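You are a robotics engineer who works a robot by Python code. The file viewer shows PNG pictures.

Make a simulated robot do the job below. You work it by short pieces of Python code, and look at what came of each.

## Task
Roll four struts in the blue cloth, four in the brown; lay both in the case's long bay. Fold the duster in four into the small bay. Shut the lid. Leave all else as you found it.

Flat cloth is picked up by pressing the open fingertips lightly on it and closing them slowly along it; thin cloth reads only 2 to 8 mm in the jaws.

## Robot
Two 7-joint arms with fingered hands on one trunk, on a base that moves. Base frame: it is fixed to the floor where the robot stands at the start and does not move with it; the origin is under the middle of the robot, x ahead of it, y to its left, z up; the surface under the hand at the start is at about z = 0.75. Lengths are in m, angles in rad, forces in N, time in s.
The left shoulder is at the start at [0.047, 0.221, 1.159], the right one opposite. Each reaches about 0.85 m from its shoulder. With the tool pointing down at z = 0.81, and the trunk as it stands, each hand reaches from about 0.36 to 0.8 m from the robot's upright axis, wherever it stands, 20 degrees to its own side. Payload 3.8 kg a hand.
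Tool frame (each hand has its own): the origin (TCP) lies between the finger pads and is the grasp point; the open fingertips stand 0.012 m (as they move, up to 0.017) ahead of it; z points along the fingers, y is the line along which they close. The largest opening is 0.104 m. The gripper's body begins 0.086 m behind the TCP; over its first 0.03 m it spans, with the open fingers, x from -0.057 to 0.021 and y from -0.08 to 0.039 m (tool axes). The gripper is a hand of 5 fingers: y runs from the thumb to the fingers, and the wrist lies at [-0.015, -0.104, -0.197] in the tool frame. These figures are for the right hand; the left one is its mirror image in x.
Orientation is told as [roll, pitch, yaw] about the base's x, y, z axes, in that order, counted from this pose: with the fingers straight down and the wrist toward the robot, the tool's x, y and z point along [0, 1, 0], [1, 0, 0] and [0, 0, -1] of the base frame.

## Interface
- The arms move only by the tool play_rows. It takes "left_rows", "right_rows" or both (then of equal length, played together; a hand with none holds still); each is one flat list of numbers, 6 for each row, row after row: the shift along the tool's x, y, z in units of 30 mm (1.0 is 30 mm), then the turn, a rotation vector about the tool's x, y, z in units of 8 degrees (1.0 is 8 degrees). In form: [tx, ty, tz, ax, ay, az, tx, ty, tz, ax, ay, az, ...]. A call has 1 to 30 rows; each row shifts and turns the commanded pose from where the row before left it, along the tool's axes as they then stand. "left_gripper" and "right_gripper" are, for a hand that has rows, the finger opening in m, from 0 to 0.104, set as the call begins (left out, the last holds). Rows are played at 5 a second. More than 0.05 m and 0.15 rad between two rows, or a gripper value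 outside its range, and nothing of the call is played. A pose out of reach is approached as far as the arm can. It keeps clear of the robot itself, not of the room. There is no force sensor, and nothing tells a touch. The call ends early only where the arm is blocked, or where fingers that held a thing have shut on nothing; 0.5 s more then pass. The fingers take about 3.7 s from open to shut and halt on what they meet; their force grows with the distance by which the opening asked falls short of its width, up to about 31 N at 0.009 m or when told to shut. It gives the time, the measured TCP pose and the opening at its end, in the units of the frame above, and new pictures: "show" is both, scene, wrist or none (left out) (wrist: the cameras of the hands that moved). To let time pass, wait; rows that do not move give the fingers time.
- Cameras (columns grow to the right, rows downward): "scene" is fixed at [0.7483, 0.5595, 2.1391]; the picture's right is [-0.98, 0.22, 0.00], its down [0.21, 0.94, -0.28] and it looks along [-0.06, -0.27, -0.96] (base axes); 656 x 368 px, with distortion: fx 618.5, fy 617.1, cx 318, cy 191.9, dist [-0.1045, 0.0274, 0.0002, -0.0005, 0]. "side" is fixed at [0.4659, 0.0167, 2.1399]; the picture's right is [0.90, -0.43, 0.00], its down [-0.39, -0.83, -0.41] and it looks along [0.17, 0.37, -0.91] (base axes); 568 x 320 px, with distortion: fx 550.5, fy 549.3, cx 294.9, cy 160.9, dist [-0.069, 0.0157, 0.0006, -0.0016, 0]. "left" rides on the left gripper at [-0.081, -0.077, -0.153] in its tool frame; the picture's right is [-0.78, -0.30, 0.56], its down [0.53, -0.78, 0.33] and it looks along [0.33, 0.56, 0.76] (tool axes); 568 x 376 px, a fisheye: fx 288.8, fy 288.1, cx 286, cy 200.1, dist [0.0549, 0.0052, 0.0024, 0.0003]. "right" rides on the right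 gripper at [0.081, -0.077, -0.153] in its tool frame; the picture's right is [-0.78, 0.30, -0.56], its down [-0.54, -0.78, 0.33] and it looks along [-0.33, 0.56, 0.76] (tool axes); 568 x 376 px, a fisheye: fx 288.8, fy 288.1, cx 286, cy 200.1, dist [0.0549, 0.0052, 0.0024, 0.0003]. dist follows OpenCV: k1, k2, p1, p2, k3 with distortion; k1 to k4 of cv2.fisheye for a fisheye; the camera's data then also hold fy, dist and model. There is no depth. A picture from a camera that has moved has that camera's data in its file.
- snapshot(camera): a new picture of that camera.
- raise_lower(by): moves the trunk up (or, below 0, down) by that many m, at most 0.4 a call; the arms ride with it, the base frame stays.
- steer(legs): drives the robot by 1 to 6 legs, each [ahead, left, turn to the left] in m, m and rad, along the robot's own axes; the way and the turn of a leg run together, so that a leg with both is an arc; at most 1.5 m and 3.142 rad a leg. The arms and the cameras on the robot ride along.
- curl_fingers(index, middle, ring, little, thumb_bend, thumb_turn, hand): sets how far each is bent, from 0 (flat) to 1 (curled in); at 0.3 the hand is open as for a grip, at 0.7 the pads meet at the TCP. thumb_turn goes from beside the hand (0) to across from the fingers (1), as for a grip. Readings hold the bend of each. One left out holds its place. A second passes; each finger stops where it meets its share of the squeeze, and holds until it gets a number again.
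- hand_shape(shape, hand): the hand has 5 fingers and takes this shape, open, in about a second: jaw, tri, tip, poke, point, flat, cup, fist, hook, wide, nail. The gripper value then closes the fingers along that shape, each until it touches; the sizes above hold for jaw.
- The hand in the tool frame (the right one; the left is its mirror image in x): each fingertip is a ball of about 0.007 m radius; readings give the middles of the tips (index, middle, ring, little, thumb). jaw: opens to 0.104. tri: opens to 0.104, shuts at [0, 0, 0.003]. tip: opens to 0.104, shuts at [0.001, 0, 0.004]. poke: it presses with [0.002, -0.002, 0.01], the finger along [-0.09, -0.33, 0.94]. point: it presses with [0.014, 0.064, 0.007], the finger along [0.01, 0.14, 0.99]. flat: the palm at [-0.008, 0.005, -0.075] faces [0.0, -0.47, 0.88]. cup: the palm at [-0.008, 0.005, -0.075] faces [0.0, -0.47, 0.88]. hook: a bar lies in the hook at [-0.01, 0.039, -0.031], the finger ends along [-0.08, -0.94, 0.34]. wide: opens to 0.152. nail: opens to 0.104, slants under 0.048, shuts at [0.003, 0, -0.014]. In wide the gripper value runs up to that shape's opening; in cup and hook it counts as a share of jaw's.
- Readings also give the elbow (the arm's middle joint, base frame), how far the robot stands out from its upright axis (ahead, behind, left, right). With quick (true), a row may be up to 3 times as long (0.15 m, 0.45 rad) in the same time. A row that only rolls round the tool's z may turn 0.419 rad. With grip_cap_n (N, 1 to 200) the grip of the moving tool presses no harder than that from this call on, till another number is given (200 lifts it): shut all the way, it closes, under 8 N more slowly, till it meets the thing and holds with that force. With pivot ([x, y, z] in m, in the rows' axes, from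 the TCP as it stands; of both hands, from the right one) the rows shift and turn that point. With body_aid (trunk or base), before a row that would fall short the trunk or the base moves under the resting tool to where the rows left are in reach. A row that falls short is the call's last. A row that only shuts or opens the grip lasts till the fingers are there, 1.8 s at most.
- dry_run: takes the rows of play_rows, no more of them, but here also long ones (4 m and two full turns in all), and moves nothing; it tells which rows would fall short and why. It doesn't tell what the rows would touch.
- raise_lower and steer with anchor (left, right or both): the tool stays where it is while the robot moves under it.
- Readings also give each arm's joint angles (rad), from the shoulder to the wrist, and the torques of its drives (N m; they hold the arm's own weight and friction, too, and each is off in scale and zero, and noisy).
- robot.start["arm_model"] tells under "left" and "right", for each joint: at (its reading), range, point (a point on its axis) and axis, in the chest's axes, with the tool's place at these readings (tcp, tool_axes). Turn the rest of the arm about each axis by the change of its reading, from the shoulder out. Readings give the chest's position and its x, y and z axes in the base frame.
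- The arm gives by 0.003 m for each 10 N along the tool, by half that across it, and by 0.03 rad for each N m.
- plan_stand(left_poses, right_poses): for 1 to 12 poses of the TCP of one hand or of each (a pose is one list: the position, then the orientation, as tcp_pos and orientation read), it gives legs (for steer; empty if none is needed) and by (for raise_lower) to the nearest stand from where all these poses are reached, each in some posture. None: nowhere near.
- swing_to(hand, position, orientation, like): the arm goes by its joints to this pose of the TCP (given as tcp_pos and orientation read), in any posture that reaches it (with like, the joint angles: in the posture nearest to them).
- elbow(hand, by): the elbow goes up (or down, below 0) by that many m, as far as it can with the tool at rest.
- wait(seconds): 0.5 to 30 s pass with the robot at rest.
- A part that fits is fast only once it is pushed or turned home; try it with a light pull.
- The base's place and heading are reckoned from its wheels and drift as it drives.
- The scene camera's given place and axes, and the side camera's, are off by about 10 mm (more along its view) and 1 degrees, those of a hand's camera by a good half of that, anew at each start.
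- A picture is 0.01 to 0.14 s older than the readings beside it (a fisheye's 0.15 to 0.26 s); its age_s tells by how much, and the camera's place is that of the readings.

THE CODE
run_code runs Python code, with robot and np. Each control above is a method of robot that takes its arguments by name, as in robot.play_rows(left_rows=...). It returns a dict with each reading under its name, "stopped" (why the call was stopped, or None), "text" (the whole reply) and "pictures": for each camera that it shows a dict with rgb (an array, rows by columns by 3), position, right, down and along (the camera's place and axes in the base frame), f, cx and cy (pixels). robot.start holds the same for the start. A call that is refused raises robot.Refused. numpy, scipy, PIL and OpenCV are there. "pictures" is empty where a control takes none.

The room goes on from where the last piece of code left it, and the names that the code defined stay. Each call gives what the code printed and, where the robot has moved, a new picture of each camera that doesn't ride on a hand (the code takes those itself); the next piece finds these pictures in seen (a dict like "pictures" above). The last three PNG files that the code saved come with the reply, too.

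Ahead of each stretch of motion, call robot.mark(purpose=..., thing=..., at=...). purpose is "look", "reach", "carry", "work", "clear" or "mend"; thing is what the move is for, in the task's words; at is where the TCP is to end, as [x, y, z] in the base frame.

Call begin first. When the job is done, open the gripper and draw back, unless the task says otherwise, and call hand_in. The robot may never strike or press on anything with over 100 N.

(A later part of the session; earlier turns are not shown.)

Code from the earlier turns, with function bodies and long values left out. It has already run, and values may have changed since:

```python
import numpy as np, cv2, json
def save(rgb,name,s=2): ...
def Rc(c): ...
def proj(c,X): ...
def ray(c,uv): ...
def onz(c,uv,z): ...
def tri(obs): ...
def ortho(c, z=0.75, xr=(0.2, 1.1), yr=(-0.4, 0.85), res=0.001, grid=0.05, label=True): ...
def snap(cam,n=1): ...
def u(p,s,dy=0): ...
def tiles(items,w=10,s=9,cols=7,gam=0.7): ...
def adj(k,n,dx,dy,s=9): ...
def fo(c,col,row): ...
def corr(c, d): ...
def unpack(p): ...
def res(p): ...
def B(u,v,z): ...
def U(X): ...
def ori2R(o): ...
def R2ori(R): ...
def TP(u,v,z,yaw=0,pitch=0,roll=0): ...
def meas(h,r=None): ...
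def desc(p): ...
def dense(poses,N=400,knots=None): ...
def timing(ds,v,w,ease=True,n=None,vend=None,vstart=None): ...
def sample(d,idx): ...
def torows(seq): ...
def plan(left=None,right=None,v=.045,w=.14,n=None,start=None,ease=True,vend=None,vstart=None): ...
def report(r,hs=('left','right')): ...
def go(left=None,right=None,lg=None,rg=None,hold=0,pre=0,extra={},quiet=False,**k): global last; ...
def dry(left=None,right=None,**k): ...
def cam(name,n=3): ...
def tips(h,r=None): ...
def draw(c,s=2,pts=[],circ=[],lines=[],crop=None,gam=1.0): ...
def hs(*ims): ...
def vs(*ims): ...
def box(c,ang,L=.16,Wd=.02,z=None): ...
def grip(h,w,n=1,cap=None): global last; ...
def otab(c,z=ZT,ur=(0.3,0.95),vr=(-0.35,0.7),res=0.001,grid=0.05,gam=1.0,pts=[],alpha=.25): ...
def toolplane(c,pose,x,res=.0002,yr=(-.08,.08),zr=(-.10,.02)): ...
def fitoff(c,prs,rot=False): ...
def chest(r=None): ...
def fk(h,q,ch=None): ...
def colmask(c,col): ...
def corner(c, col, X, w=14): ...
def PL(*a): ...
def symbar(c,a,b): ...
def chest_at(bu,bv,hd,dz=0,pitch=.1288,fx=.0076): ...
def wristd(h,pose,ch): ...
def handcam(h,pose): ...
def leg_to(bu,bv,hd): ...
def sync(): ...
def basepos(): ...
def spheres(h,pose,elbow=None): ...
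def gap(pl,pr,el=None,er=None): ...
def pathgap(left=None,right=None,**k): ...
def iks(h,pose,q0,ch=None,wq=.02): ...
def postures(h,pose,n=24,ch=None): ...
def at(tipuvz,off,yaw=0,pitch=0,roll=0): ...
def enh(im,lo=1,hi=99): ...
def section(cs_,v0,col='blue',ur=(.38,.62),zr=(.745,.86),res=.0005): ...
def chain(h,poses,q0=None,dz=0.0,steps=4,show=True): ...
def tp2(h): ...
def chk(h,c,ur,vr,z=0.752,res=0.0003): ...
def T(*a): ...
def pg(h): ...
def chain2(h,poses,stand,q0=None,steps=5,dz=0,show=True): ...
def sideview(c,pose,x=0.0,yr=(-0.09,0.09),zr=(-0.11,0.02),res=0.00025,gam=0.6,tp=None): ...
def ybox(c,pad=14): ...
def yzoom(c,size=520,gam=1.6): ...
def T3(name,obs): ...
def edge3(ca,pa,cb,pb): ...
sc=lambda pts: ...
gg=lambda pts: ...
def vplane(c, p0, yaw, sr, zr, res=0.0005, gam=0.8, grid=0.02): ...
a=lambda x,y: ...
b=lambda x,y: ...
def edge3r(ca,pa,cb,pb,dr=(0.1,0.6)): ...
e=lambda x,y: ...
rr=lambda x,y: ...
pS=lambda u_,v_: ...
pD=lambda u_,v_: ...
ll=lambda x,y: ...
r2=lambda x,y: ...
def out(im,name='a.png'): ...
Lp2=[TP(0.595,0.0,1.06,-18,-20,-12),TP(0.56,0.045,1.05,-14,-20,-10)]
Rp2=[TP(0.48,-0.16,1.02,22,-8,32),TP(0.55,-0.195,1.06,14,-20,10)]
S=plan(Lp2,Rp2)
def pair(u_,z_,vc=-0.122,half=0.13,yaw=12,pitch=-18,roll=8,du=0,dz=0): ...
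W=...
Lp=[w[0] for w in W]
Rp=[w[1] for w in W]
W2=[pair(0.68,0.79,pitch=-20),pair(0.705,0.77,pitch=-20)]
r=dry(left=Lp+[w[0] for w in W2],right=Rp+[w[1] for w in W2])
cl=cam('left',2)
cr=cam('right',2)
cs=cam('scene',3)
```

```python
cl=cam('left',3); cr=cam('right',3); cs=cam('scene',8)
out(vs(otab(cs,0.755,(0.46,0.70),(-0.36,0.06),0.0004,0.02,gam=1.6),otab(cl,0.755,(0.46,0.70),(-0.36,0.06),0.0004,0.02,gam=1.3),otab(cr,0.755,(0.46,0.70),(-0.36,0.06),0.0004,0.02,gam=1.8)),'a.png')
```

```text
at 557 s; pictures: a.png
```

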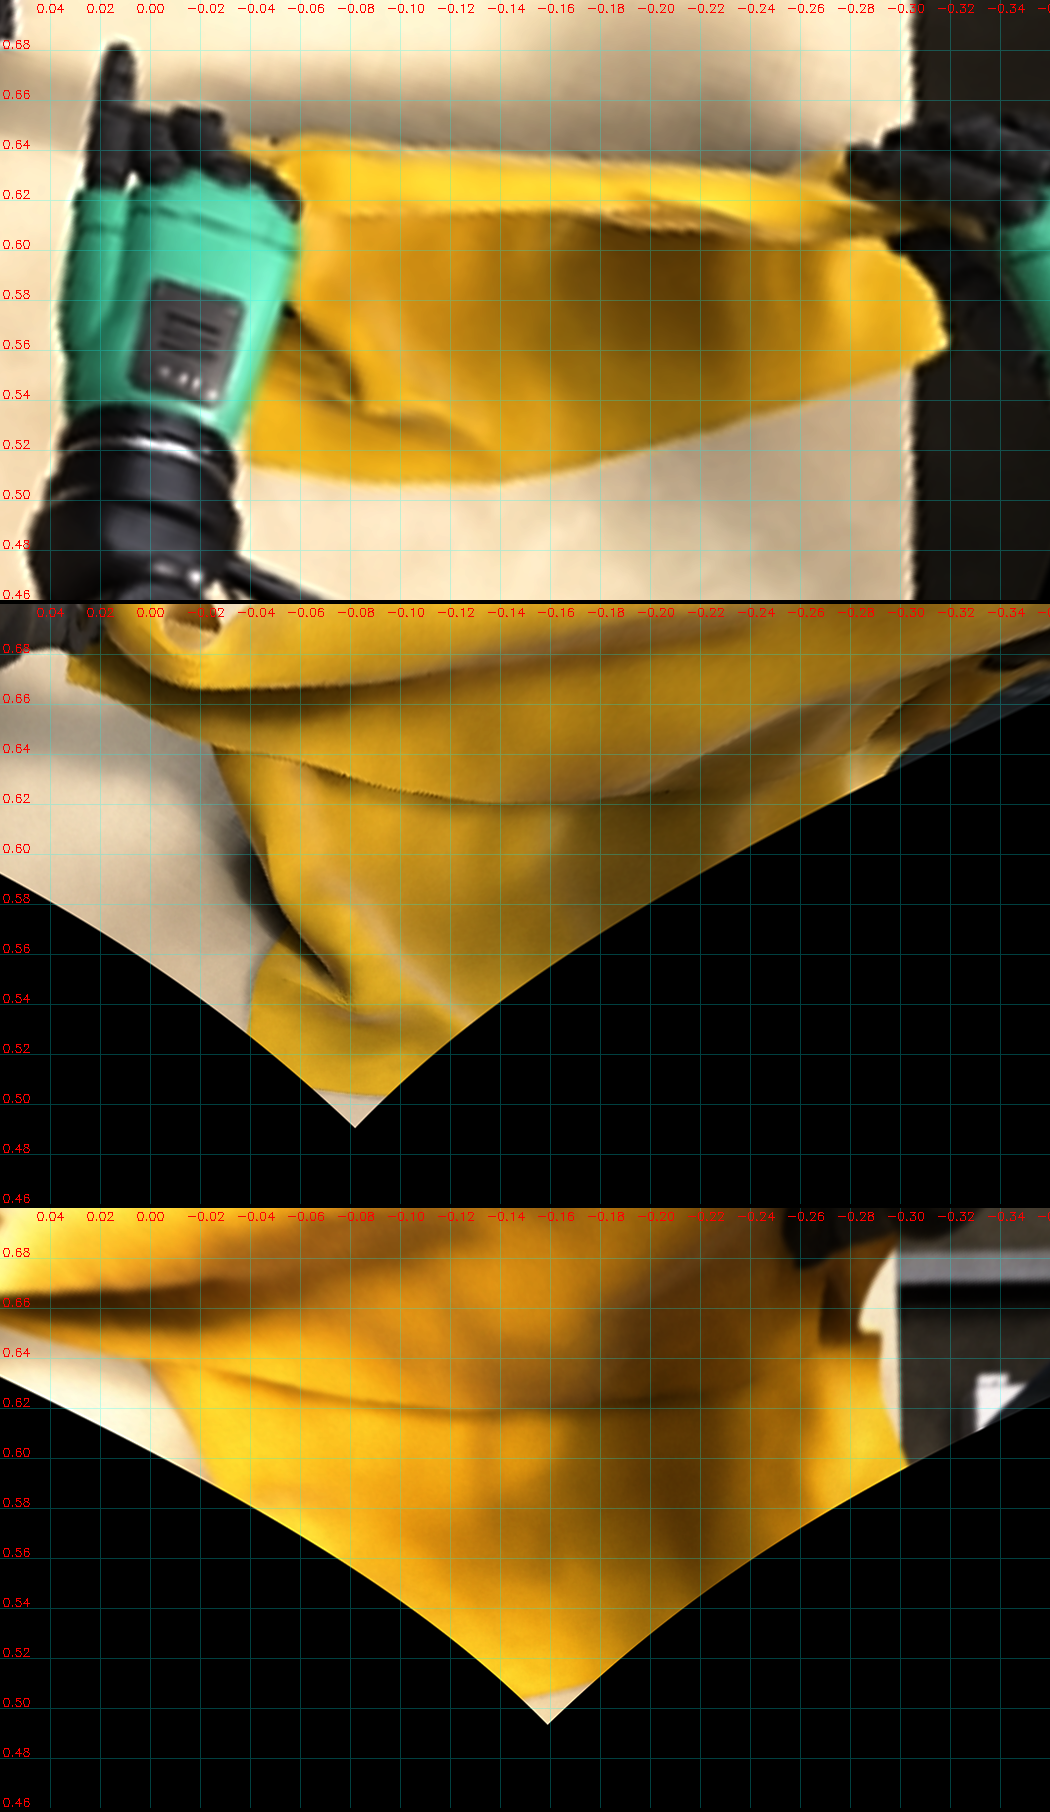

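```python
robot.mark(purpose='mend',thing='duster (lay flat)',at=[float(x) for x in B(0.44,0.04,0.81)])
W=[pair(0.665,0.92,vc=-0.11),pair(0.70,1.02,vc=-0.092,pitch=-20)]
W2=[pair(0.685,0.975,vc=-0.09,pitch=-18),pair(0.615,0.948,vc=-0.085,pitch=-14),pair(0.53,0.888,vc=-0.085,pitch=-8),pair(0.445,0.81,vc=-0.085,pitch=-3,roll=5)]
r=dry(left=[w[0] for w in W+W2],right=[w[1] for w in W+W2]); print(pathgap(left=[w[0] for w in W+W2],right=[w[1] for w in W+W2]))
if 'every row' in r['text']:
    go(left=[w[0] for w in W],right=[w[1] for w in W],v=0.035,hold=1)
print(pg('left'),pg('right'))
cl=cam('left',1); cr=cam('right',1); cs=cam('scene',2)
out(vs(hs(draw(cl,1.5,gam=1.0),draw(cr,1.5,gam=1.4)),draw(cs,3.5,crop=(180,0,420,170))),'a.png')
```

```text
16 rows: every row is in reach
left fingertips at the last pose, as now bent (base frame): [[0.44, 0.086, 0.806], [0.439, 0.104, 0.805], [0.441, 0.12, 0.806], [0.482, 0.133, 0.82], [0.437, 0.094, 0.808]]
right fingertips at the last pose, as now bent (base frame): [[0.469, -0.157, 0.806], [0.47, -0.172, 0.804], [0.475, -0.189, 0.807], [0.481, -0.205, 0.818], [0.459, -0.166, 0.806]]
((0.112, (12, 12)), 16)
rows 9 t=559.6 stopped=None
  left uvz [0.7005 0.0382 1.0193] yaw -11.8 pitch -20.0 roll -7.9 | err(mm) [ 0.5  0.2 -0.7] w 0.0 elbow [0.286 0.297 1.242] q [2.128, 0.778, -2.147, 1.606, 1.121, -0.449, 1.056]
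  right uvz [ 0.7004 -0.2205  1.0193] yaw 12.0 pitch -19.9 roll 8.1 | err(mm) [ 0.4  1.5 -0.7] w 0.0 elbow [ 0.303 -0.516  1.183] q [1.805, 0.771, -1.705, 1.599, 0.981, -0.677, 0.979]
(np.float64(0.0051), np.float64(0.001)) (np.float64(0.0119), np.float64(0.0078))
at 560 s; pictures: scene, side, a.png
```

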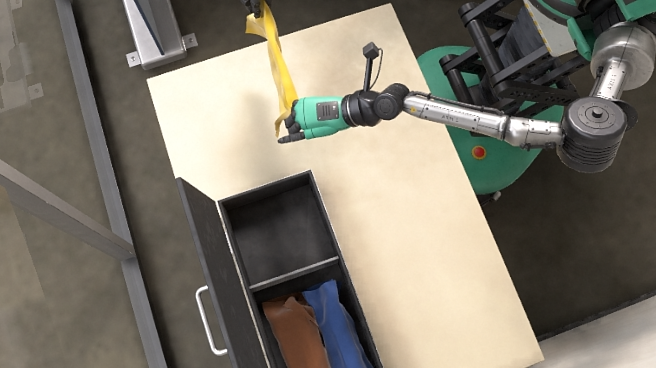

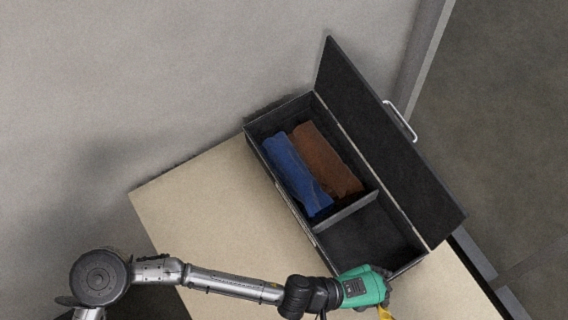

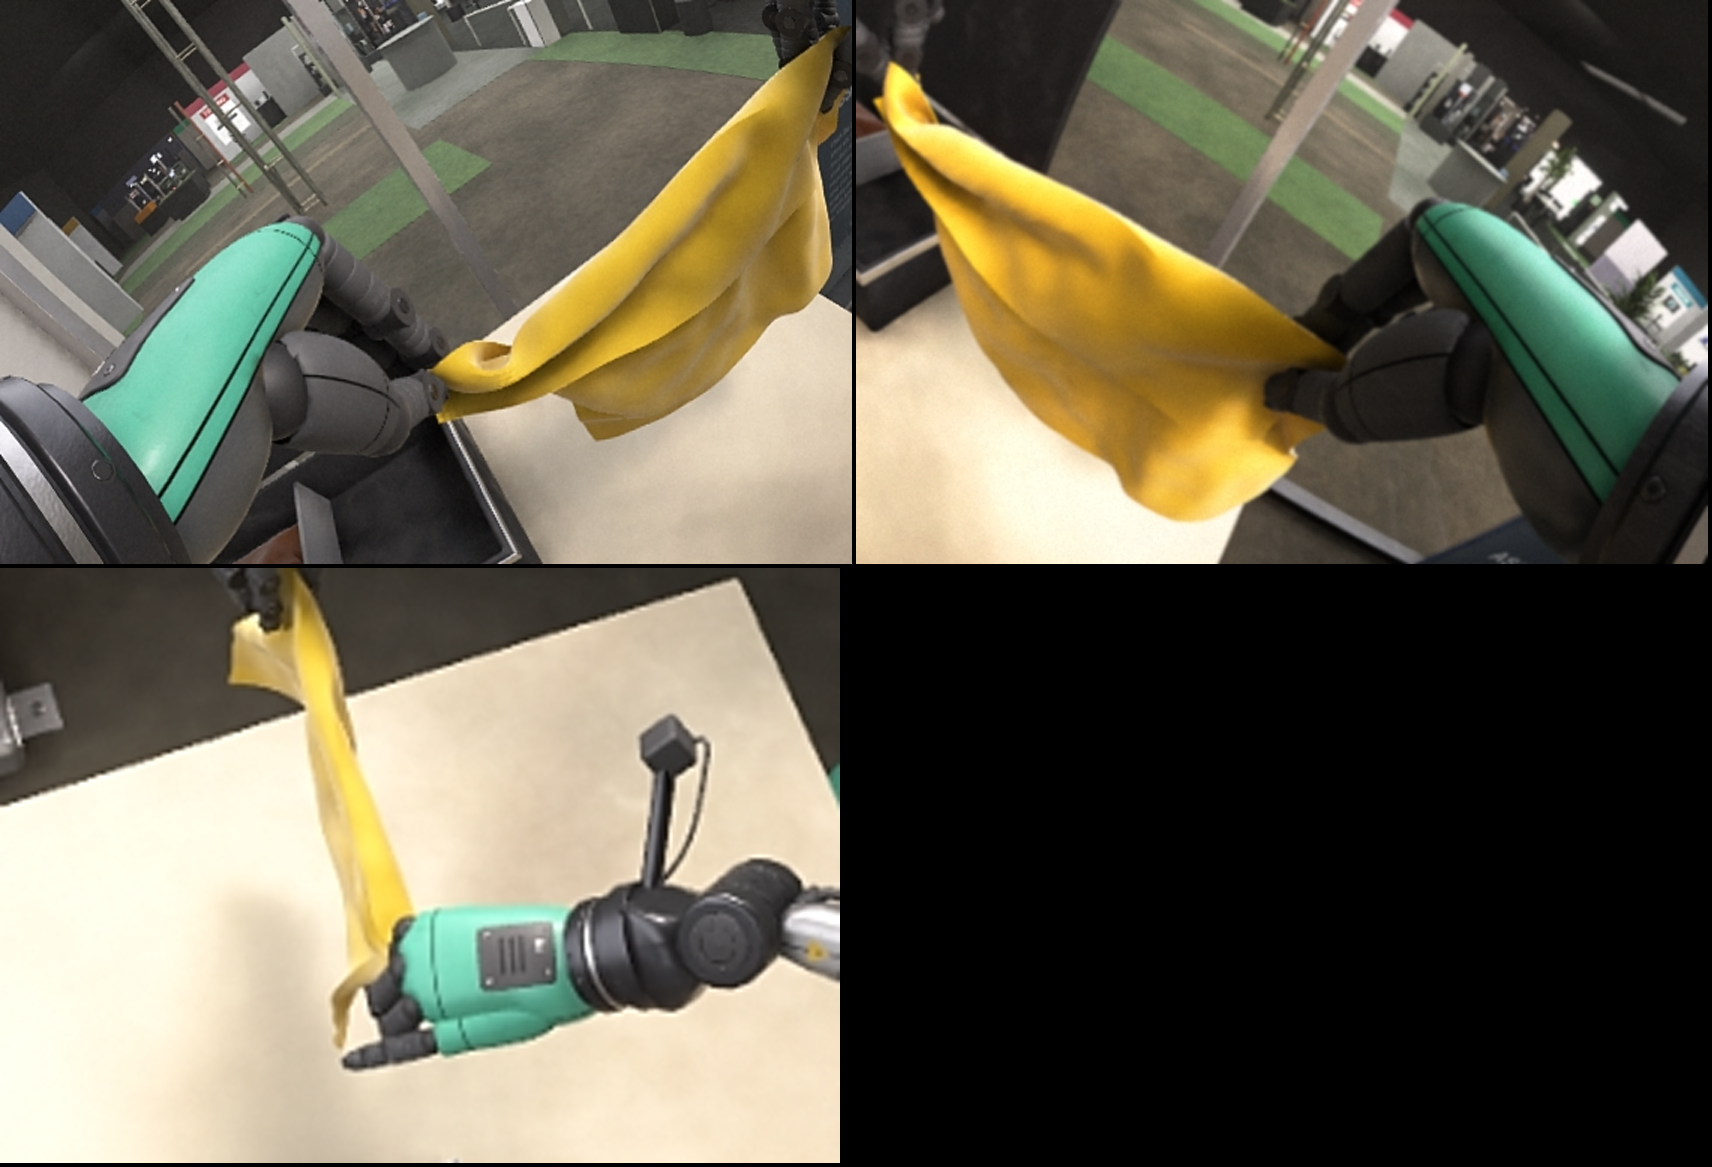

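```python
W2=[pair(0.688,0.980,vc=-0.09,pitch=-18),pair(0.628,0.953,vc=-0.06,pitch=-14),pair(0.545,0.895,vc=-0.038,pitch=-8),pair(0.455,0.82,vc=-0.025,pitch=-3,roll=5)]
r=dry(left=[w[0] for w in W2],right=[w[1] for w in W2]); print(pathgap(left=[w[0] for w in W2],right=[w[1] for w in W2]))
if 'every row' in r['text']:
    go(left=[w[0] for w in W2],right=[w[1] for w in W2],v=0.028)
print(pg('left'),pg('right'))
cl=cam('left',2); cr=cam('right',2); cs=cam('scene',4)
out(vs(hs(draw(cl,1.5,gam=1.0),draw(cr,1.5,gam=1.4)),otab(cs,0.755,(0.36,0.76),(-0.28,0.2),0.0006,0.02,gam=1.5,alpha=.15)),'a.png')
```

```text
11 rows: every row is in reach
left fingertips at the last pose, as now bent (base frame): [[0.444, 0.147, 0.816], [0.442, 0.165, 0.815], [0.444, 0.181, 0.816], [0.486, 0.194, 0.83], [0.44, 0.155, 0.818]]
right fingertips at the last pose, as now bent (base frame): [[0.473, -0.096, 0.815], [0.473, -0.111, 0.814], [0.478, -0.128, 0.816], [0.485, -0.144, 0.828], [0.462, -0.105, 0.815]]
((0.112, (12, 12)), 11)
rows 14 t=563.7 stopped=None
  left uvz [0.4546 0.1051 0.8196] yaw -12.0 pitch -3.2 roll -5.2 | err(mm) [-0.4  0.1 -0.4] w 0.0 elbow [0.159 0.39  1.151] q [1.803, 1.363, -2.213, 2.269, 0.538, -0.675, 1.232]
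  right uvz [ 0.4548 -0.1535  0.8198] yaw 11.9 pitch -2.9 roll 5.0 | err(mm) [-0.2  1.5 -0.2] w 0.0 elbow [ 0.298 -0.518  1.111] q [1.522, 0.777, -1.895, 2.196, 0.464, -1.103, 1.588]
(np.float64(0.0047), np.float64(0.001)) (np.float64(0.0116), np.float64(0.0075))
at 564 s; pictures: scene, side, a.png
```

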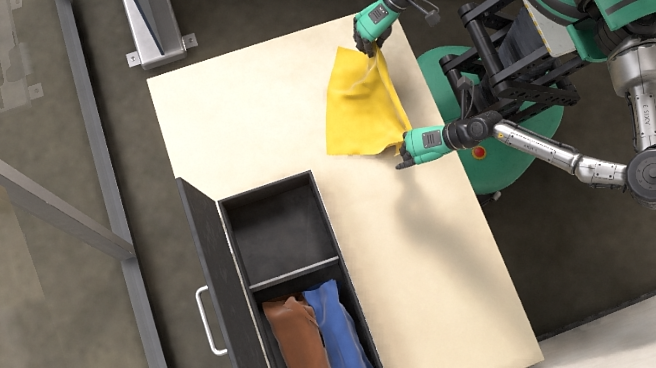

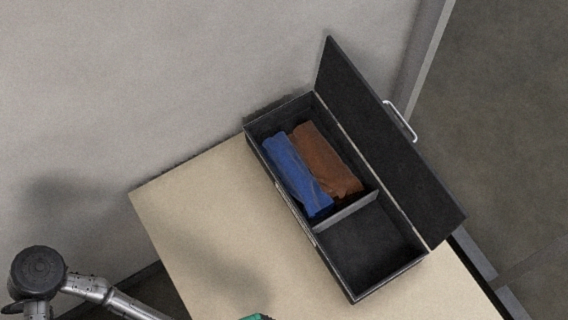

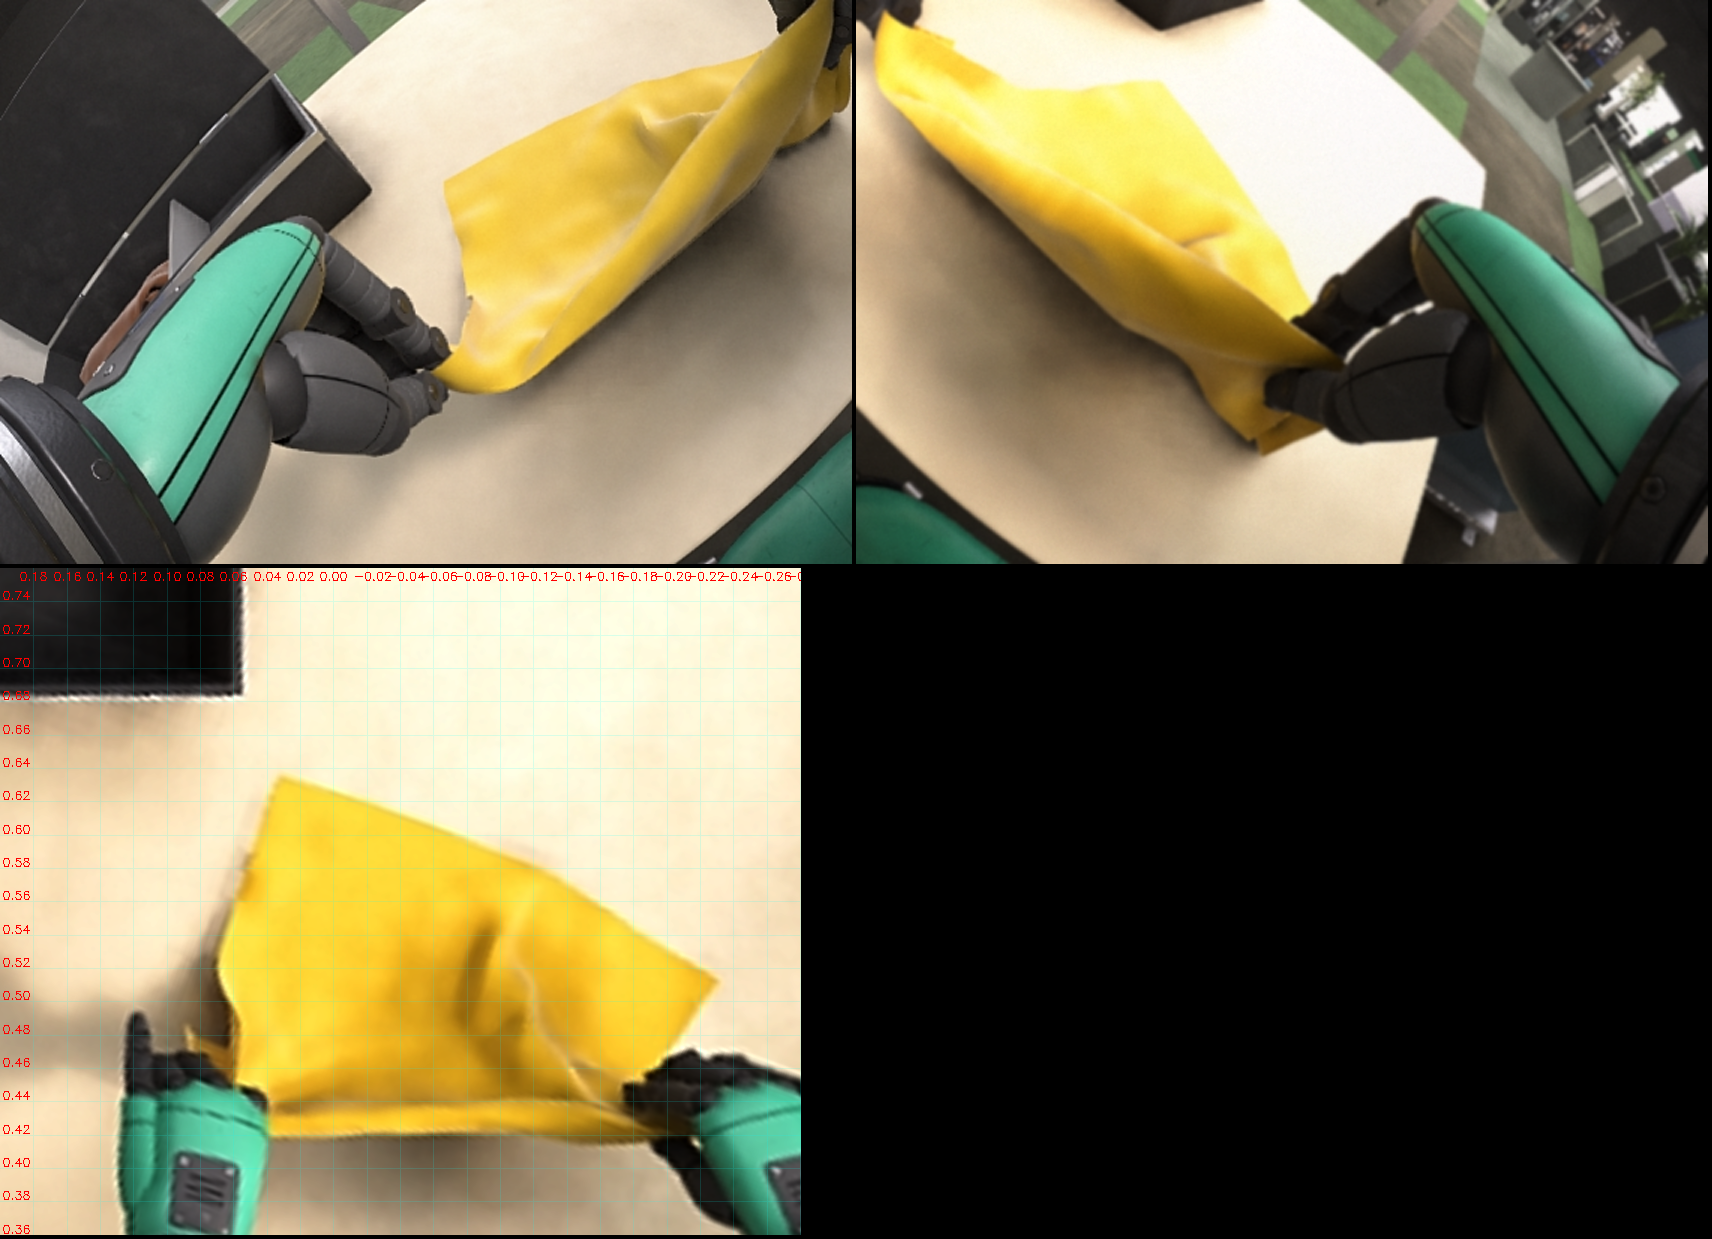

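```python
w=pair(0.42,0.778,vc=-0.022,pitch=-2,roll=3,du=-0.003)
r=dry(left=[w[0]],right=[w[1]])
go(left=[w[0]],right=[w[1]],n=4)
robot.mark(purpose='clear',thing='duster',at=[float(x) for x in B(0.43,0.11,0.84)])
w=pair(0.415,0.782,vc=-0.022,half=0.133,pitch=-2,roll=3,du=-0.003)
go(left=[w[0]],right=[w[1]],lg=0.036,rg=0.036,n=5,quiet=True)
go(left=[TP(0.42,0.112,0.82,-14,-2,-2),TP(0.47,0.095,0.85,-20,-1,0)],right=[TP(0.42,-0.157,0.82,9,-2,2),TP(0.44,-0.17,0.85,0,-1,0)],n=6)
cl=cam('left',2); cr=cam('right',2); cs=cam('scene',4)
out(vs(hs(draw(cl,1.5,gam=1.0),draw(cr,1.5,gam=1.4)),hs(otab(cs,0.752,(0.36,0.70),(-0.28,0.2),0.0006,0.02,gam=1.5,alpha=.15),otab(cl,0.752,(0.36,0.70),(-0.28,0.2),0.0006,0.02,gam=1.2,alpha=.15))),'a.png')
```

```text
4 rows: every row is in reach
left fingertips at the last pose, as now bent (base frame): [[0.406, 0.145, 0.774], [0.404, 0.163, 0.773], [0.406, 0.179, 0.775], [0.448, 0.192, 0.788], [0.402, 0.154, 0.776]]
right fingertips at the last pose, as now bent (base frame): [[0.44, -0.097, 0.773], [0.441, -0.111, 0.772], [0.446, -0.129, 0.775], [0.452, -0.144, 0.788], [0.43, -0.104, 0.774]]
rows 4 t=565.5 stopped=None
  left uvz [0.4166 0.1084 0.7769] yaw -12.2 pitch -2.2 roll -3.0 | err(mm) [-0.4  0.4 -1.1] w 0.0 elbow [0.151 0.391 1.135] q [1.58, 1.382, -2.154, 2.302, 0.29, -0.71, 1.353]
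  right uvz [ 0.4227 -0.1499  0.7774] yaw 12.1 pitch -2.0 roll 2.9 | err(mm) [-0.3  2.1 -0.6] w 0.0 elbow [ 0.3   -0.507  1.085] q [1.421, 0.724, -1.95, 2.192, 0.326, -1.173, 1.66]
rows 6 t=568.4 stopped=None
  left uvz [0.4705 0.0944 0.8487] yaw -19.9 pitch -1.0 roll -0.1 | err(mm) [ 0.5 -0.6 -1.3] w 0.0348 elbow [0.175 0.384 1.153] q [1.754, 1.314, -2.023, 2.248, 0.782, -0.766, 0.927]
  right uvz [ 0.4402 -0.1687  0.8497] yaw -0.0 pitch -1.1 roll -0.1 | err(mm) [ 0.2  1.3 -0.3] w 0.0366 elbow [ 0.309 -0.505  1.116] q [1.541, 0.721, -1.819, 2.264, 0.578, -1.435, 1.702]
at 568 s; pictures: scene, side, a.png
```

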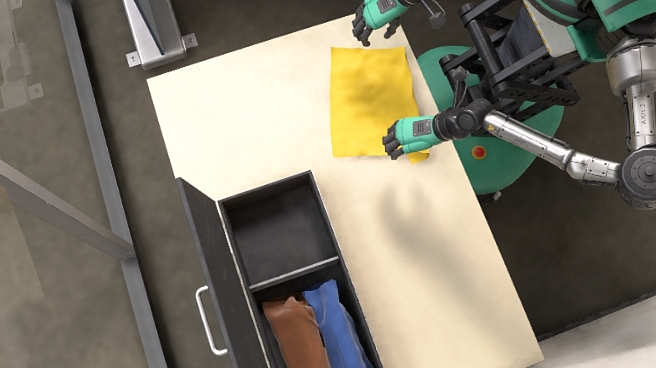

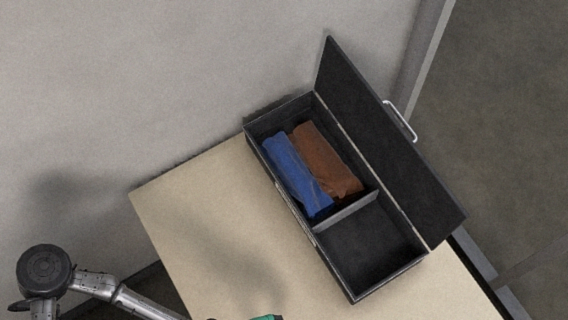

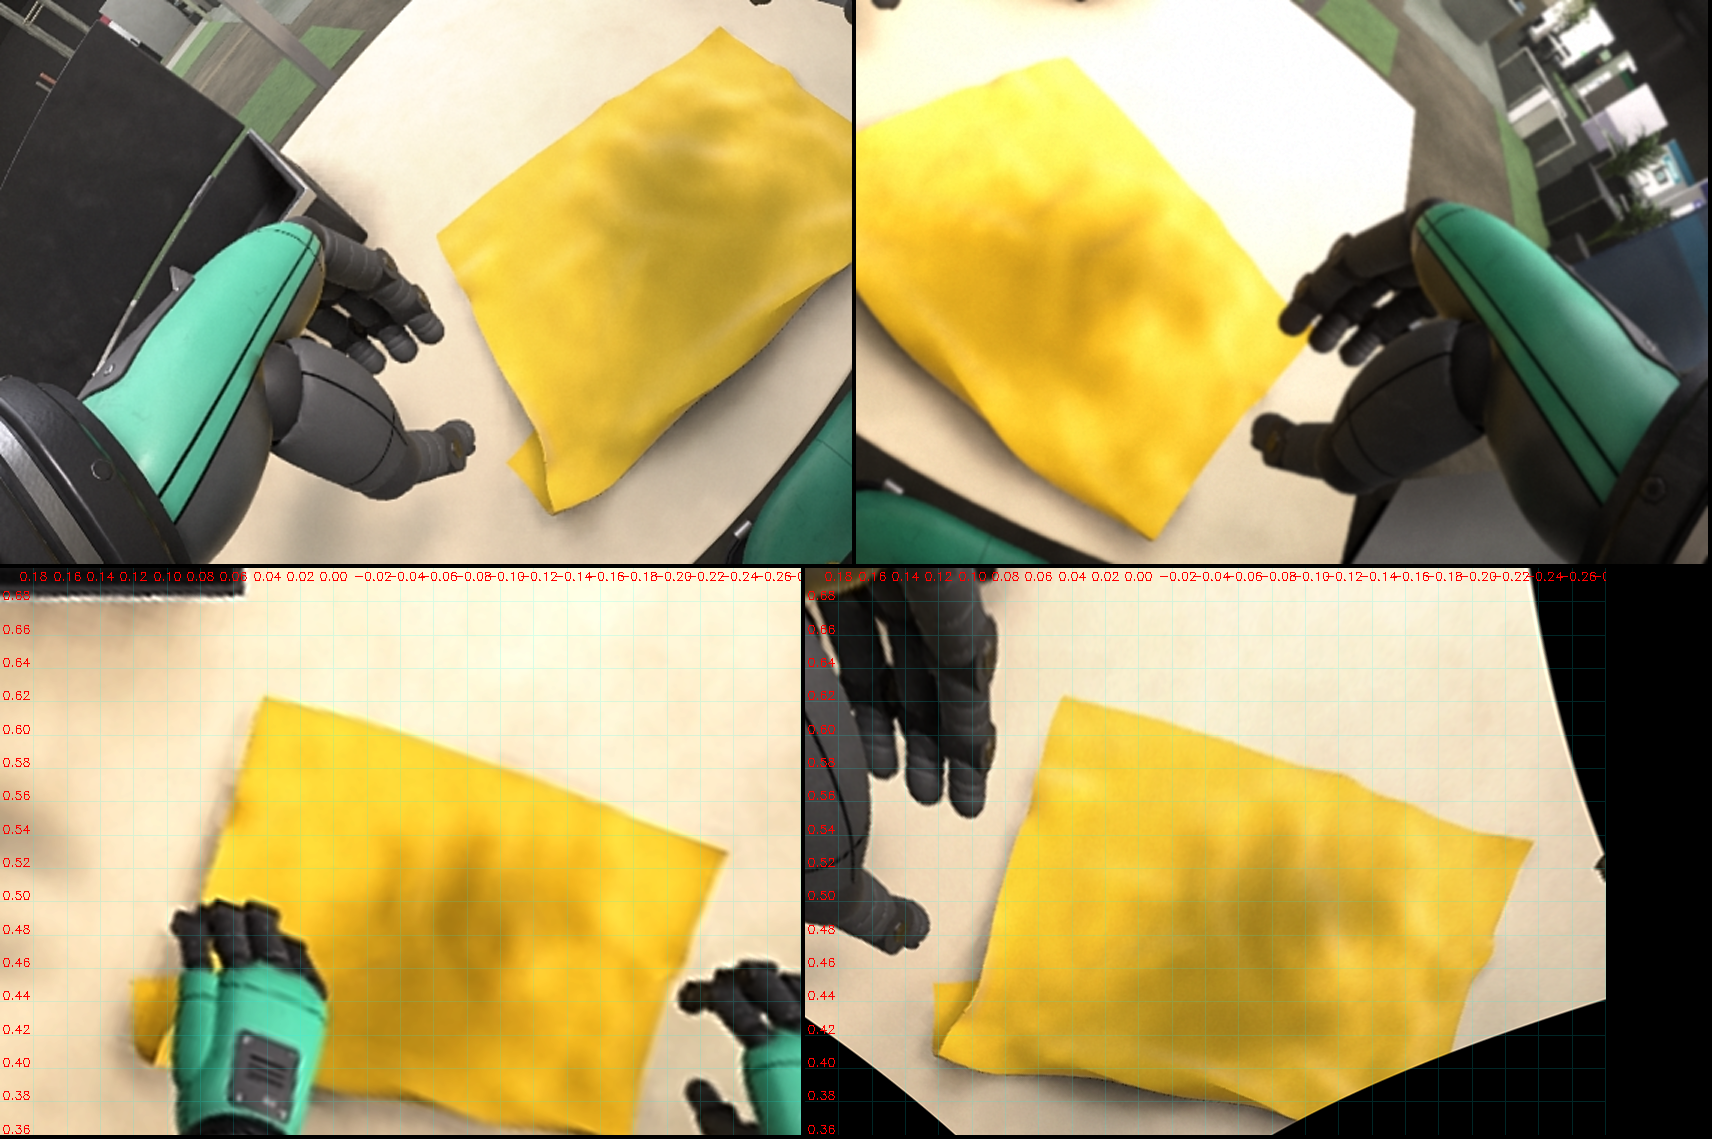

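```python
Lp=[TP(0.56,0.045,0.825,-21,-0.8),TP(0.590,0.0285,0.79,-22,-0.8)]
Rp=[TP(0.495,-0.197,0.825,-10,-0.8),TP(0.5126,-0.2057,0.79,-15,-0.8)]
r=dry(left=Lp,right=Rp); print(pathgap(left=Lp,right=Rp))
robot.mark(purpose='reach',thing='duster corners',at=[float(x) for x in B(0.590,0.0285,0.757)])
go(left=Lp,right=Rp,n=7)
cl=cam('left',3); cr=cam('right',3)
print([U(t).round(4) for t in tips('left')]); print([U(t).round(4) for t in tips('right')])
out(hs(chk('left',cl,(0.52,0.67),(-0.08,0.10),res=0.00022),chk('right',cr,(0.44,0.59),(-0.27,-0.09),res=0.00022)),'a.png')
```

```text
7 rows: every row is in reach
left fingertips at the last pose, as now bent (base frame): [[0.606, 0.08, 0.786], [0.61, 0.096, 0.786], [0.616, 0.111, 0.79], [0.622, 0.125, 0.802], [0.558, 0.1, 0.786]]
right fingertips at the last pose, as now bent (base frame): [[0.557, -0.145, 0.786], [0.556, -0.162, 0.787], [0.553, -0.179, 0.79], [0.553, -0.194, 0.802], [0.506, -0.143, 0.786]]
((0.043, (12, 12)), 7)
rows 7 t=570.5 stopped=None
  left uvz [0.5894 0.0286 0.7885] yaw -21.8 pitch -0.8 roll -0.2 | err(mm) [-0.6  0.1 -1.5] w 0.0348 elbow [0.297 0.299 1.134] q [1.634, 0.796, -1.998, 1.689, 0.867, -0.606, 0.956]
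  right uvz [ 0.5123 -0.2041  0.7898] yaw -15.0 pitch -0.7 roll -0.1 | err(mm) [-0.3  1.6 -0.2] w 0.0366 elbow [ 0.314 -0.489  1.092] q [1.447, 0.658, -1.826, 1.943, 0.55, -1.372, 1.796]
[array([0.6104, 0.0135, 0.785 ]), array([0.6173, 0.0298, 0.7845]), array([0.6233, 0.0445, 0.7885]), array([0.631 , 0.0575, 0.8011]), array([0.5652, 0.0385, 0.7845])]
[array([ 0.5383, -0.205 ,  0.7854]), array([ 0.5354, -0.2218,  0.7869]), array([ 0.5304, -0.2377,  0.7897]), array([ 0.5278, -0.2531,  0.8024]), array([ 0.4871, -0.1975,  0.7869])]
at 570 s; pictures: scene, side, a.png
```

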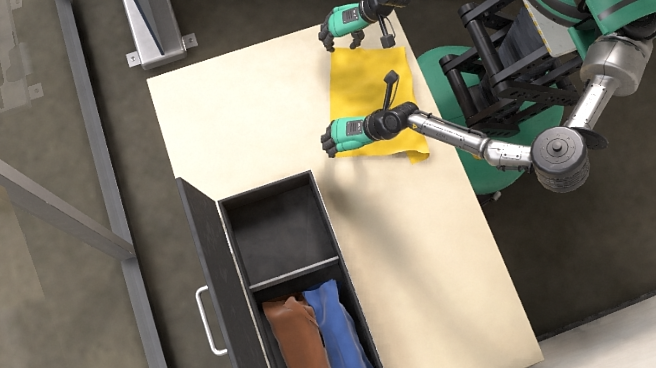

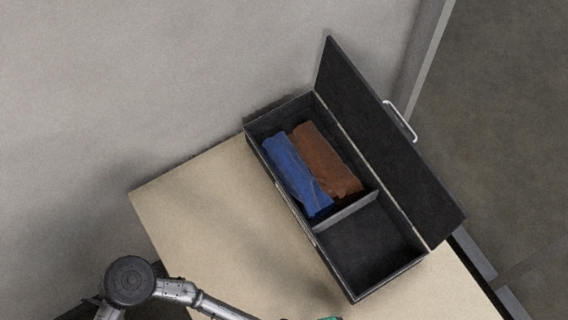

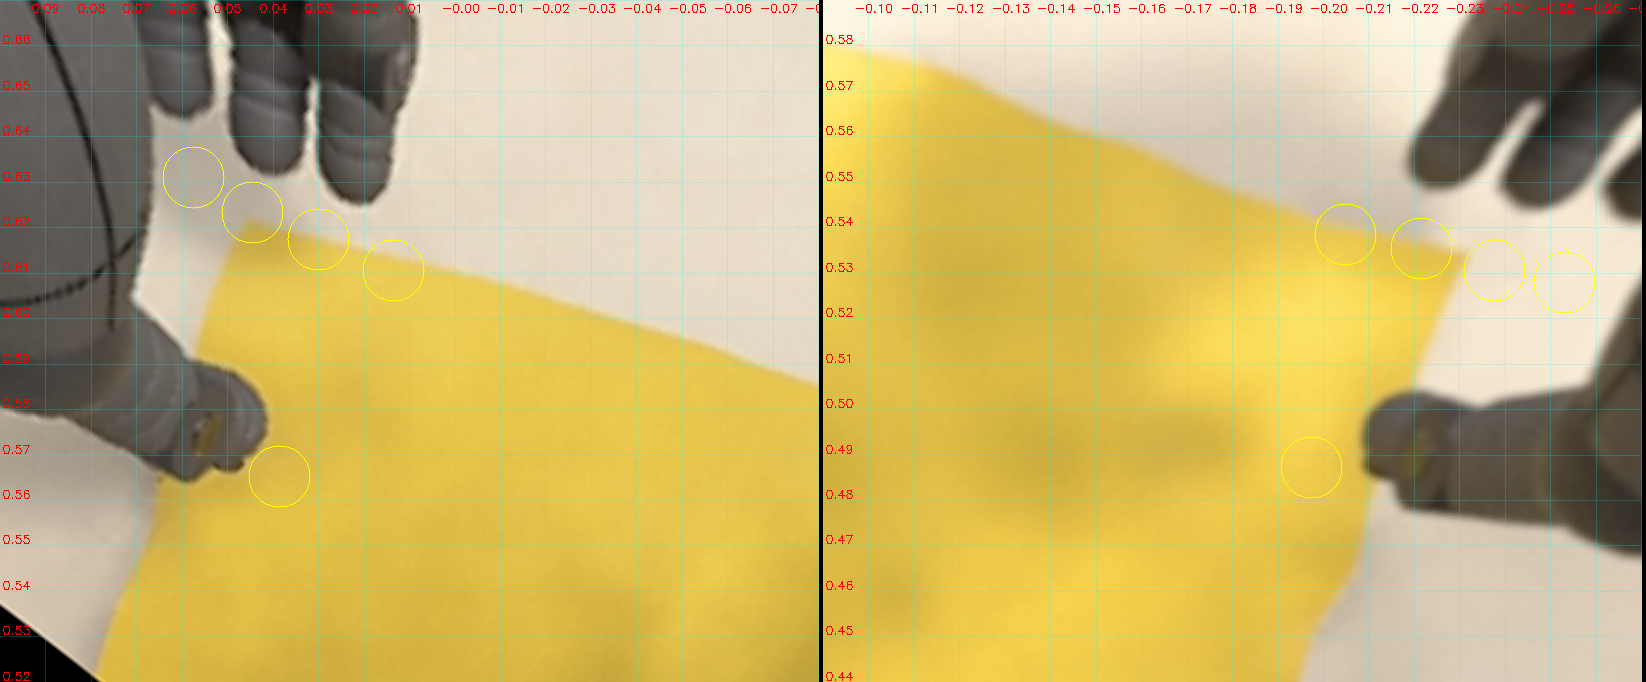

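```python
go(left=[TP(0.5885,0.0288,0.757,-22,-0.8)],right=[TP(0.5136,-0.1965,0.757,-15,-0.8)],n=4,extra={'grip_cap_n':20})
go(left=[TP(0.5765,0.0337,0.757,-22,-0.8)],right=[TP(0.501,-0.1931,0.757,-15,-0.8)],lg=0.0,rg=0.0,n=8,extra={'grip_cap_n':20})
print(pg('left'),pg('right'))
robot.mark(purpose='work',thing='duster (first fold)',at=[float(x) for x in B(0.60,0.06,1.05)])
go(left=[TP(0.574,0.0335,0.787,-21,-2)],right=[TP(0.501,-0.192,0.787,-14,-2)],n=4)
print(pg('left'),pg('right'))
cl=cam('left',2); cr=cam('right',2)
out(hs(draw(cl,1.6,gam=1.1),draw(cr,1.6,gam=1.5)),'a.png')
```

```text
rows 4 t=571.7 stopped=None
  left uvz [0.589  0.0285 0.7608] yaw -21.8 pitch -0.9 roll -0.2 | err(mm) [ 0.5 -0.3  3.8] w 0.0354 elbow [0.301 0.291 1.121] q [1.58, 0.759, -2.016, 1.628, 0.805, -0.557, 1.004]
  right uvz [ 0.5131 -0.195   0.7601] yaw -14.9 pitch -0.7 roll 0.0 | err(mm) [-0.5  1.5  3.1] w 0.0372 elbow [ 0.318 -0.474  1.079] q [1.407, 0.599, -1.861, 1.861, 0.511, -1.33, 1.833]
rows 8 t=573.9 stopped=None
  left uvz [0.5765 0.0331 0.7606] yaw -21.9 pitch -1.1 roll -0.1 | err(mm) [-0.  -0.6  3.6] w 0.0 elbow [0.293 0.301 1.12 ] q [1.573, 0.803, -2.009, 1.686, 0.757, -0.572, 1.03]
  right uvz [ 0.5016 -0.1908  0.7608] yaw -14.9 pitch -0.9 roll 0.1 | err(mm) [0.6 2.3 3.8] w 0.0 elbow [ 0.317 -0.475  1.076] q [1.396, 0.6, -1.862, 1.899, 0.49, -1.361, 1.857]
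(np.float64(0.0118), np.float64(0.0115)) (np.float64(0.0131), np.float64(0.0138))
rows 4 t=575.1 stopped=None
  left uvz [0.574  0.0335 0.7861] yaw -20.8 pitch -2.1 roll -0.1 | err(mm) [ 0.   0.  -0.9] w 0.0 elbow [0.285 0.311 1.129] q [1.604, 0.853, -1.981, 1.766, 0.752, -0.628, 1.042]
  right uvz [ 0.501  -0.1904  0.787 ] yaw -13.9 pitch -2.2 roll 0.1 | err(mm) [0.  1.6 0. ] w 0.0 elbow [ 0.317 -0.482  1.086] q [1.428, 0.63, -1.836, 1.969, 0.499, -1.405, 1.834]
(np.float64(0.0094), np.float64(0.0114)) (np.float64(0.0142), np.float64(0.013))
at 575 s; pictures: scene, side, a.png
```

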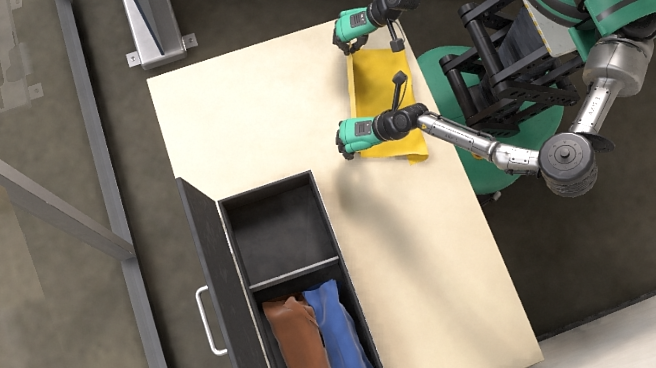

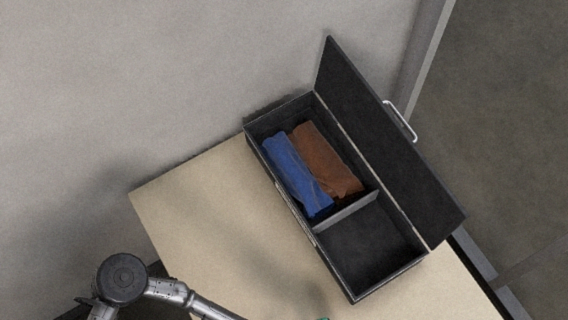

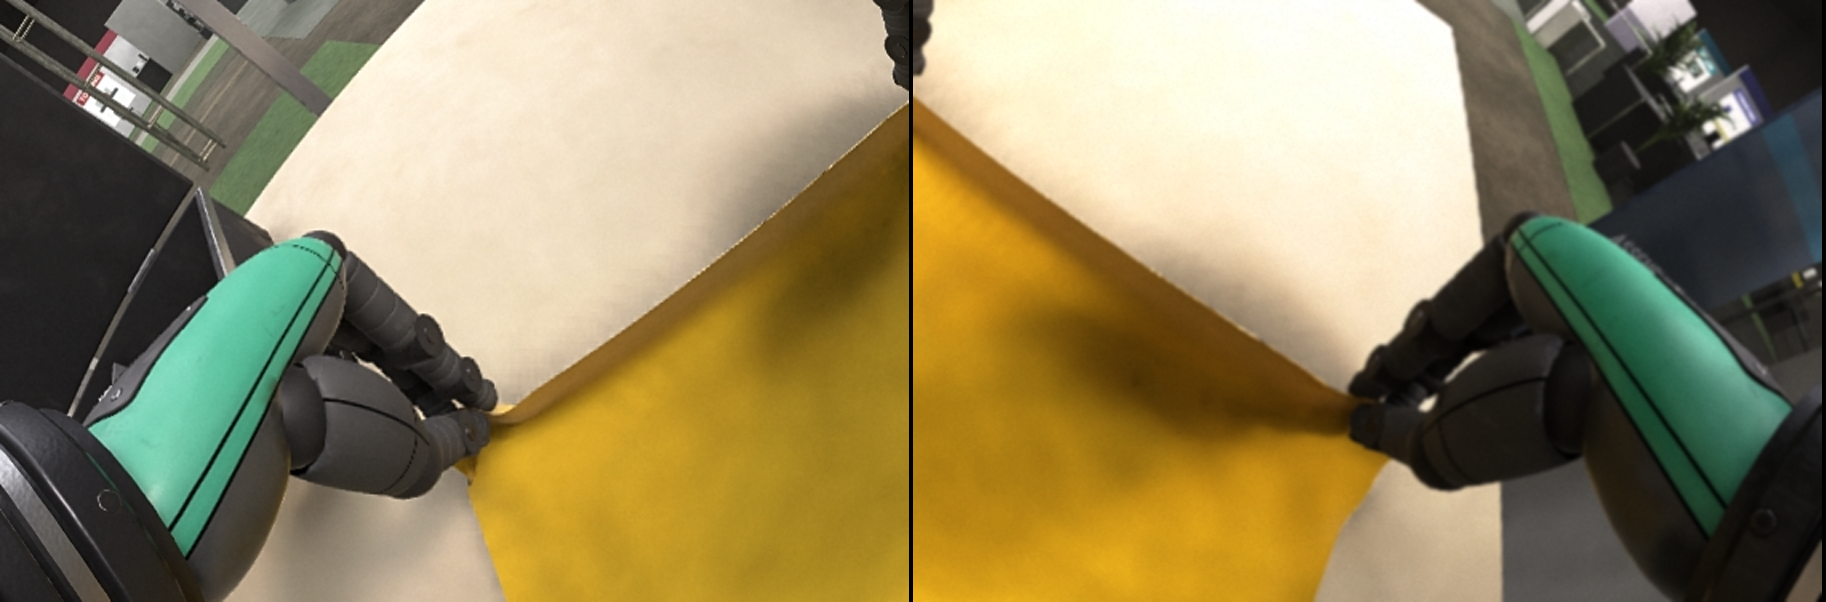

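```python
def pair2(u_,z_,vc=0.0,rot=0,half=0.118,yaw=5,pitch=-10,roll=2):
    s,c_=np.sin(np.radians(rot)),np.cos(np.radians(rot))
    return TP(u_-half*s,vc+half*c_,z_,rot-yaw,pitch,-roll),TP(u_+half*s,vc-half*c_,z_,rot+yaw,pitch,roll)
W=[pair2(0.54,0.88,-0.07,-15,pitch=-6,yaw=4),pair2(0.58,0.99,-0.035,-6,pitch=-13),pair2(0.625,1.055,0.0,0,pitch=-18)]
Lp=[w[0] for w in W]; Rp=[w[1] for w in W]
W2=[pair2(0.61,1.005,pitch=-15),pair2(0.55,0.975,pitch=-12),pair2(0.495,0.925,pitch=-8),pair2(0.45,0.875,pitch=-5)]
r=dry(left=Lp+[w[0] for w in W2],right=Rp+[w[1] for w in W2]); print(pathgap(left=Lp+[w[0] for w in W2],right=Rp+[w[1] for w in W2]))
chain('left',Lp+[w[0] for w in W2]); chain('right',Rp+[w[1] for w in W2])
if 'every row' in r['text']:
    go(left=Lp,right=Rp,v=0.032,hold=1)
print(pg('left'),pg('right'))
cl=cam('left',1); cr=cam('right',1); cs=cam('scene',2)
out(vs(hs(draw(cl,1.5,gam=1.0),draw(cr,1.5,gam=1.4)),draw(cs,3.5,crop=(220,10,460,200))),'a.png')
```

```text
16 rows: every row is in reach
left fingertips at the last pose, as now bent (base frame): [[0.436, 0.158, 0.87], [0.436, 0.177, 0.87], [0.434, 0.193, 0.873], [0.434, 0.209, 0.884], [0.426, 0.167, 0.87]]
right fingertips at the last pose, as now bent (base frame): [[0.462, -0.061, 0.871], [0.464, -0.077, 0.87], [0.465, -0.094, 0.874], [0.469, -0.109, 0.885], [0.451, -0.069, 0.871]]
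((0.033, (12, 12)), 0)
l [0.571 0.044 0.88 ] err 0.0000 [ 1.77  1.01 -1.93  1.95  0.88 -0.71  0.98] elb [0.253 0.342 1.163] wr [0.46  0.105 1.065]
l [0.592 0.082 0.99 ] err 0.0000 [ 1.93  1.14 -1.84  2.03  0.96 -0.83  0.98] elb [0.22  0.362 1.187] wr [0.453 0.132 1.158]
l [0.625 0.118 1.055] err 0.0000 [ 2.01  1.15 -1.79  1.95  1.   -0.88  0.96] elb [0.214 0.364 1.199] wr [0.467 0.154 1.21 ]
l [0.61  0.118 1.005] err 0.0000 [ 1.95  1.17 -1.83  1.99  0.93 -0.86  1.02] elb [0.211 0.367 1.188] wr [0.461 0.153 1.168]
l [0.55  0.118 0.975] err 0.0000 [ 1.93  1.31 -1.86  2.19  0.87 -0.91  1.07] elb [0.177 0.384 1.176] wr [0.409 0.152 1.146]
l [0.495 0.118 0.925] err 0.0000 [ 1.86  1.41 -1.93  2.33  0.76 -0.93  1.14] elb [0.15  0.393 1.162] wr [0.367 0.151 1.105]
l [0.45  0.118 0.875] err 0.0001 [ 1.76  1.47 -2.01  2.41  0.6  -0.91  1.22] elb [0.132 0.397 1.152] wr [0.331 0.15  1.062]
r [ 0.509 -0.184  0.88 ] err 0.0000 [ 1.57  0.7  -1.74  2.12  0.6  -1.47  1.75] elb [ 0.315 -0.498  1.124] wr [ 0.383 -0.182  1.065]
r [ 0.568 -0.152  0.99 ] err 0.0001 [ 1.74  0.65 -1.62  2.01  0.72 -1.38  1.5 ] elb [ 0.325 -0.486  1.169] wr [ 0.421 -0.172  1.158]
r [ 0.625 -0.118  1.055] err 0.0001 [ 1.81  0.53 -1.56  1.79  0.78 -1.25  1.31] elb [ 0.34  -0.457  1.191] wr [ 0.467 -0.154  1.21 ]
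r [ 0.61  -0.118  1.005] err 0.0000 [ 1.75  0.54 -1.6   1.83  0.74 -1.24  1.37] elb [ 0.34  -0.459  1.172] wr [ 0.461 -0.153  1.168]
r [ 0.55  -0.118  0.975] err 0.0000 [ 1.71  0.59 -1.63  2.02  0.71 -1.34  1.48] elb [ 0.334 -0.472  1.163] wr [ 0.409 -0.152  1.146]
r [ 0.495 -0.118  0.925] err 0.0000 [ 1.64  0.61 -1.69  2.15  0.66 -1.39  1.59] elb [ 0.331 -0.476  1.142] wr [ 0.367 -0.151  1.105]
r [ 0.45  -0.118  0.875] err 0.0000 [ 1.56  0.6  -1.77  2.22  0.56 -1.43  1.69] elb [ 0.329 -0.475  1.118] wr [ 0.331 -0.15   1.062]
rows 13 t=578.2 stopped=None
  left uvz [0.6248 0.1181 1.0543] yaw -5.0 pitch -18.1 roll -2.1 | err(mm) [-0.2  0.1 -0.7] w 0.0 elbow [0.214 0.364 1.2  ] q [2.023, 1.154, -1.805, 1.95, 1.005, -0.874, 0.963]
  right uvz [ 0.6249 -0.1162  1.0549] yaw 5.1 pitch -18.1 roll 1.9 | err(mm) [-0.1  1.8 -0.1] w 0.0 elbow [ 0.34  -0.455  1.195] q [1.827, 0.531, -1.578, 1.791, 0.787, -1.243, 1.325]
(np.float64(0.0092), np.float64(0.0112)) (np.float64(0.0129), np.float64(0.013))
at 578 s; pictures: scene, side, a.png
```

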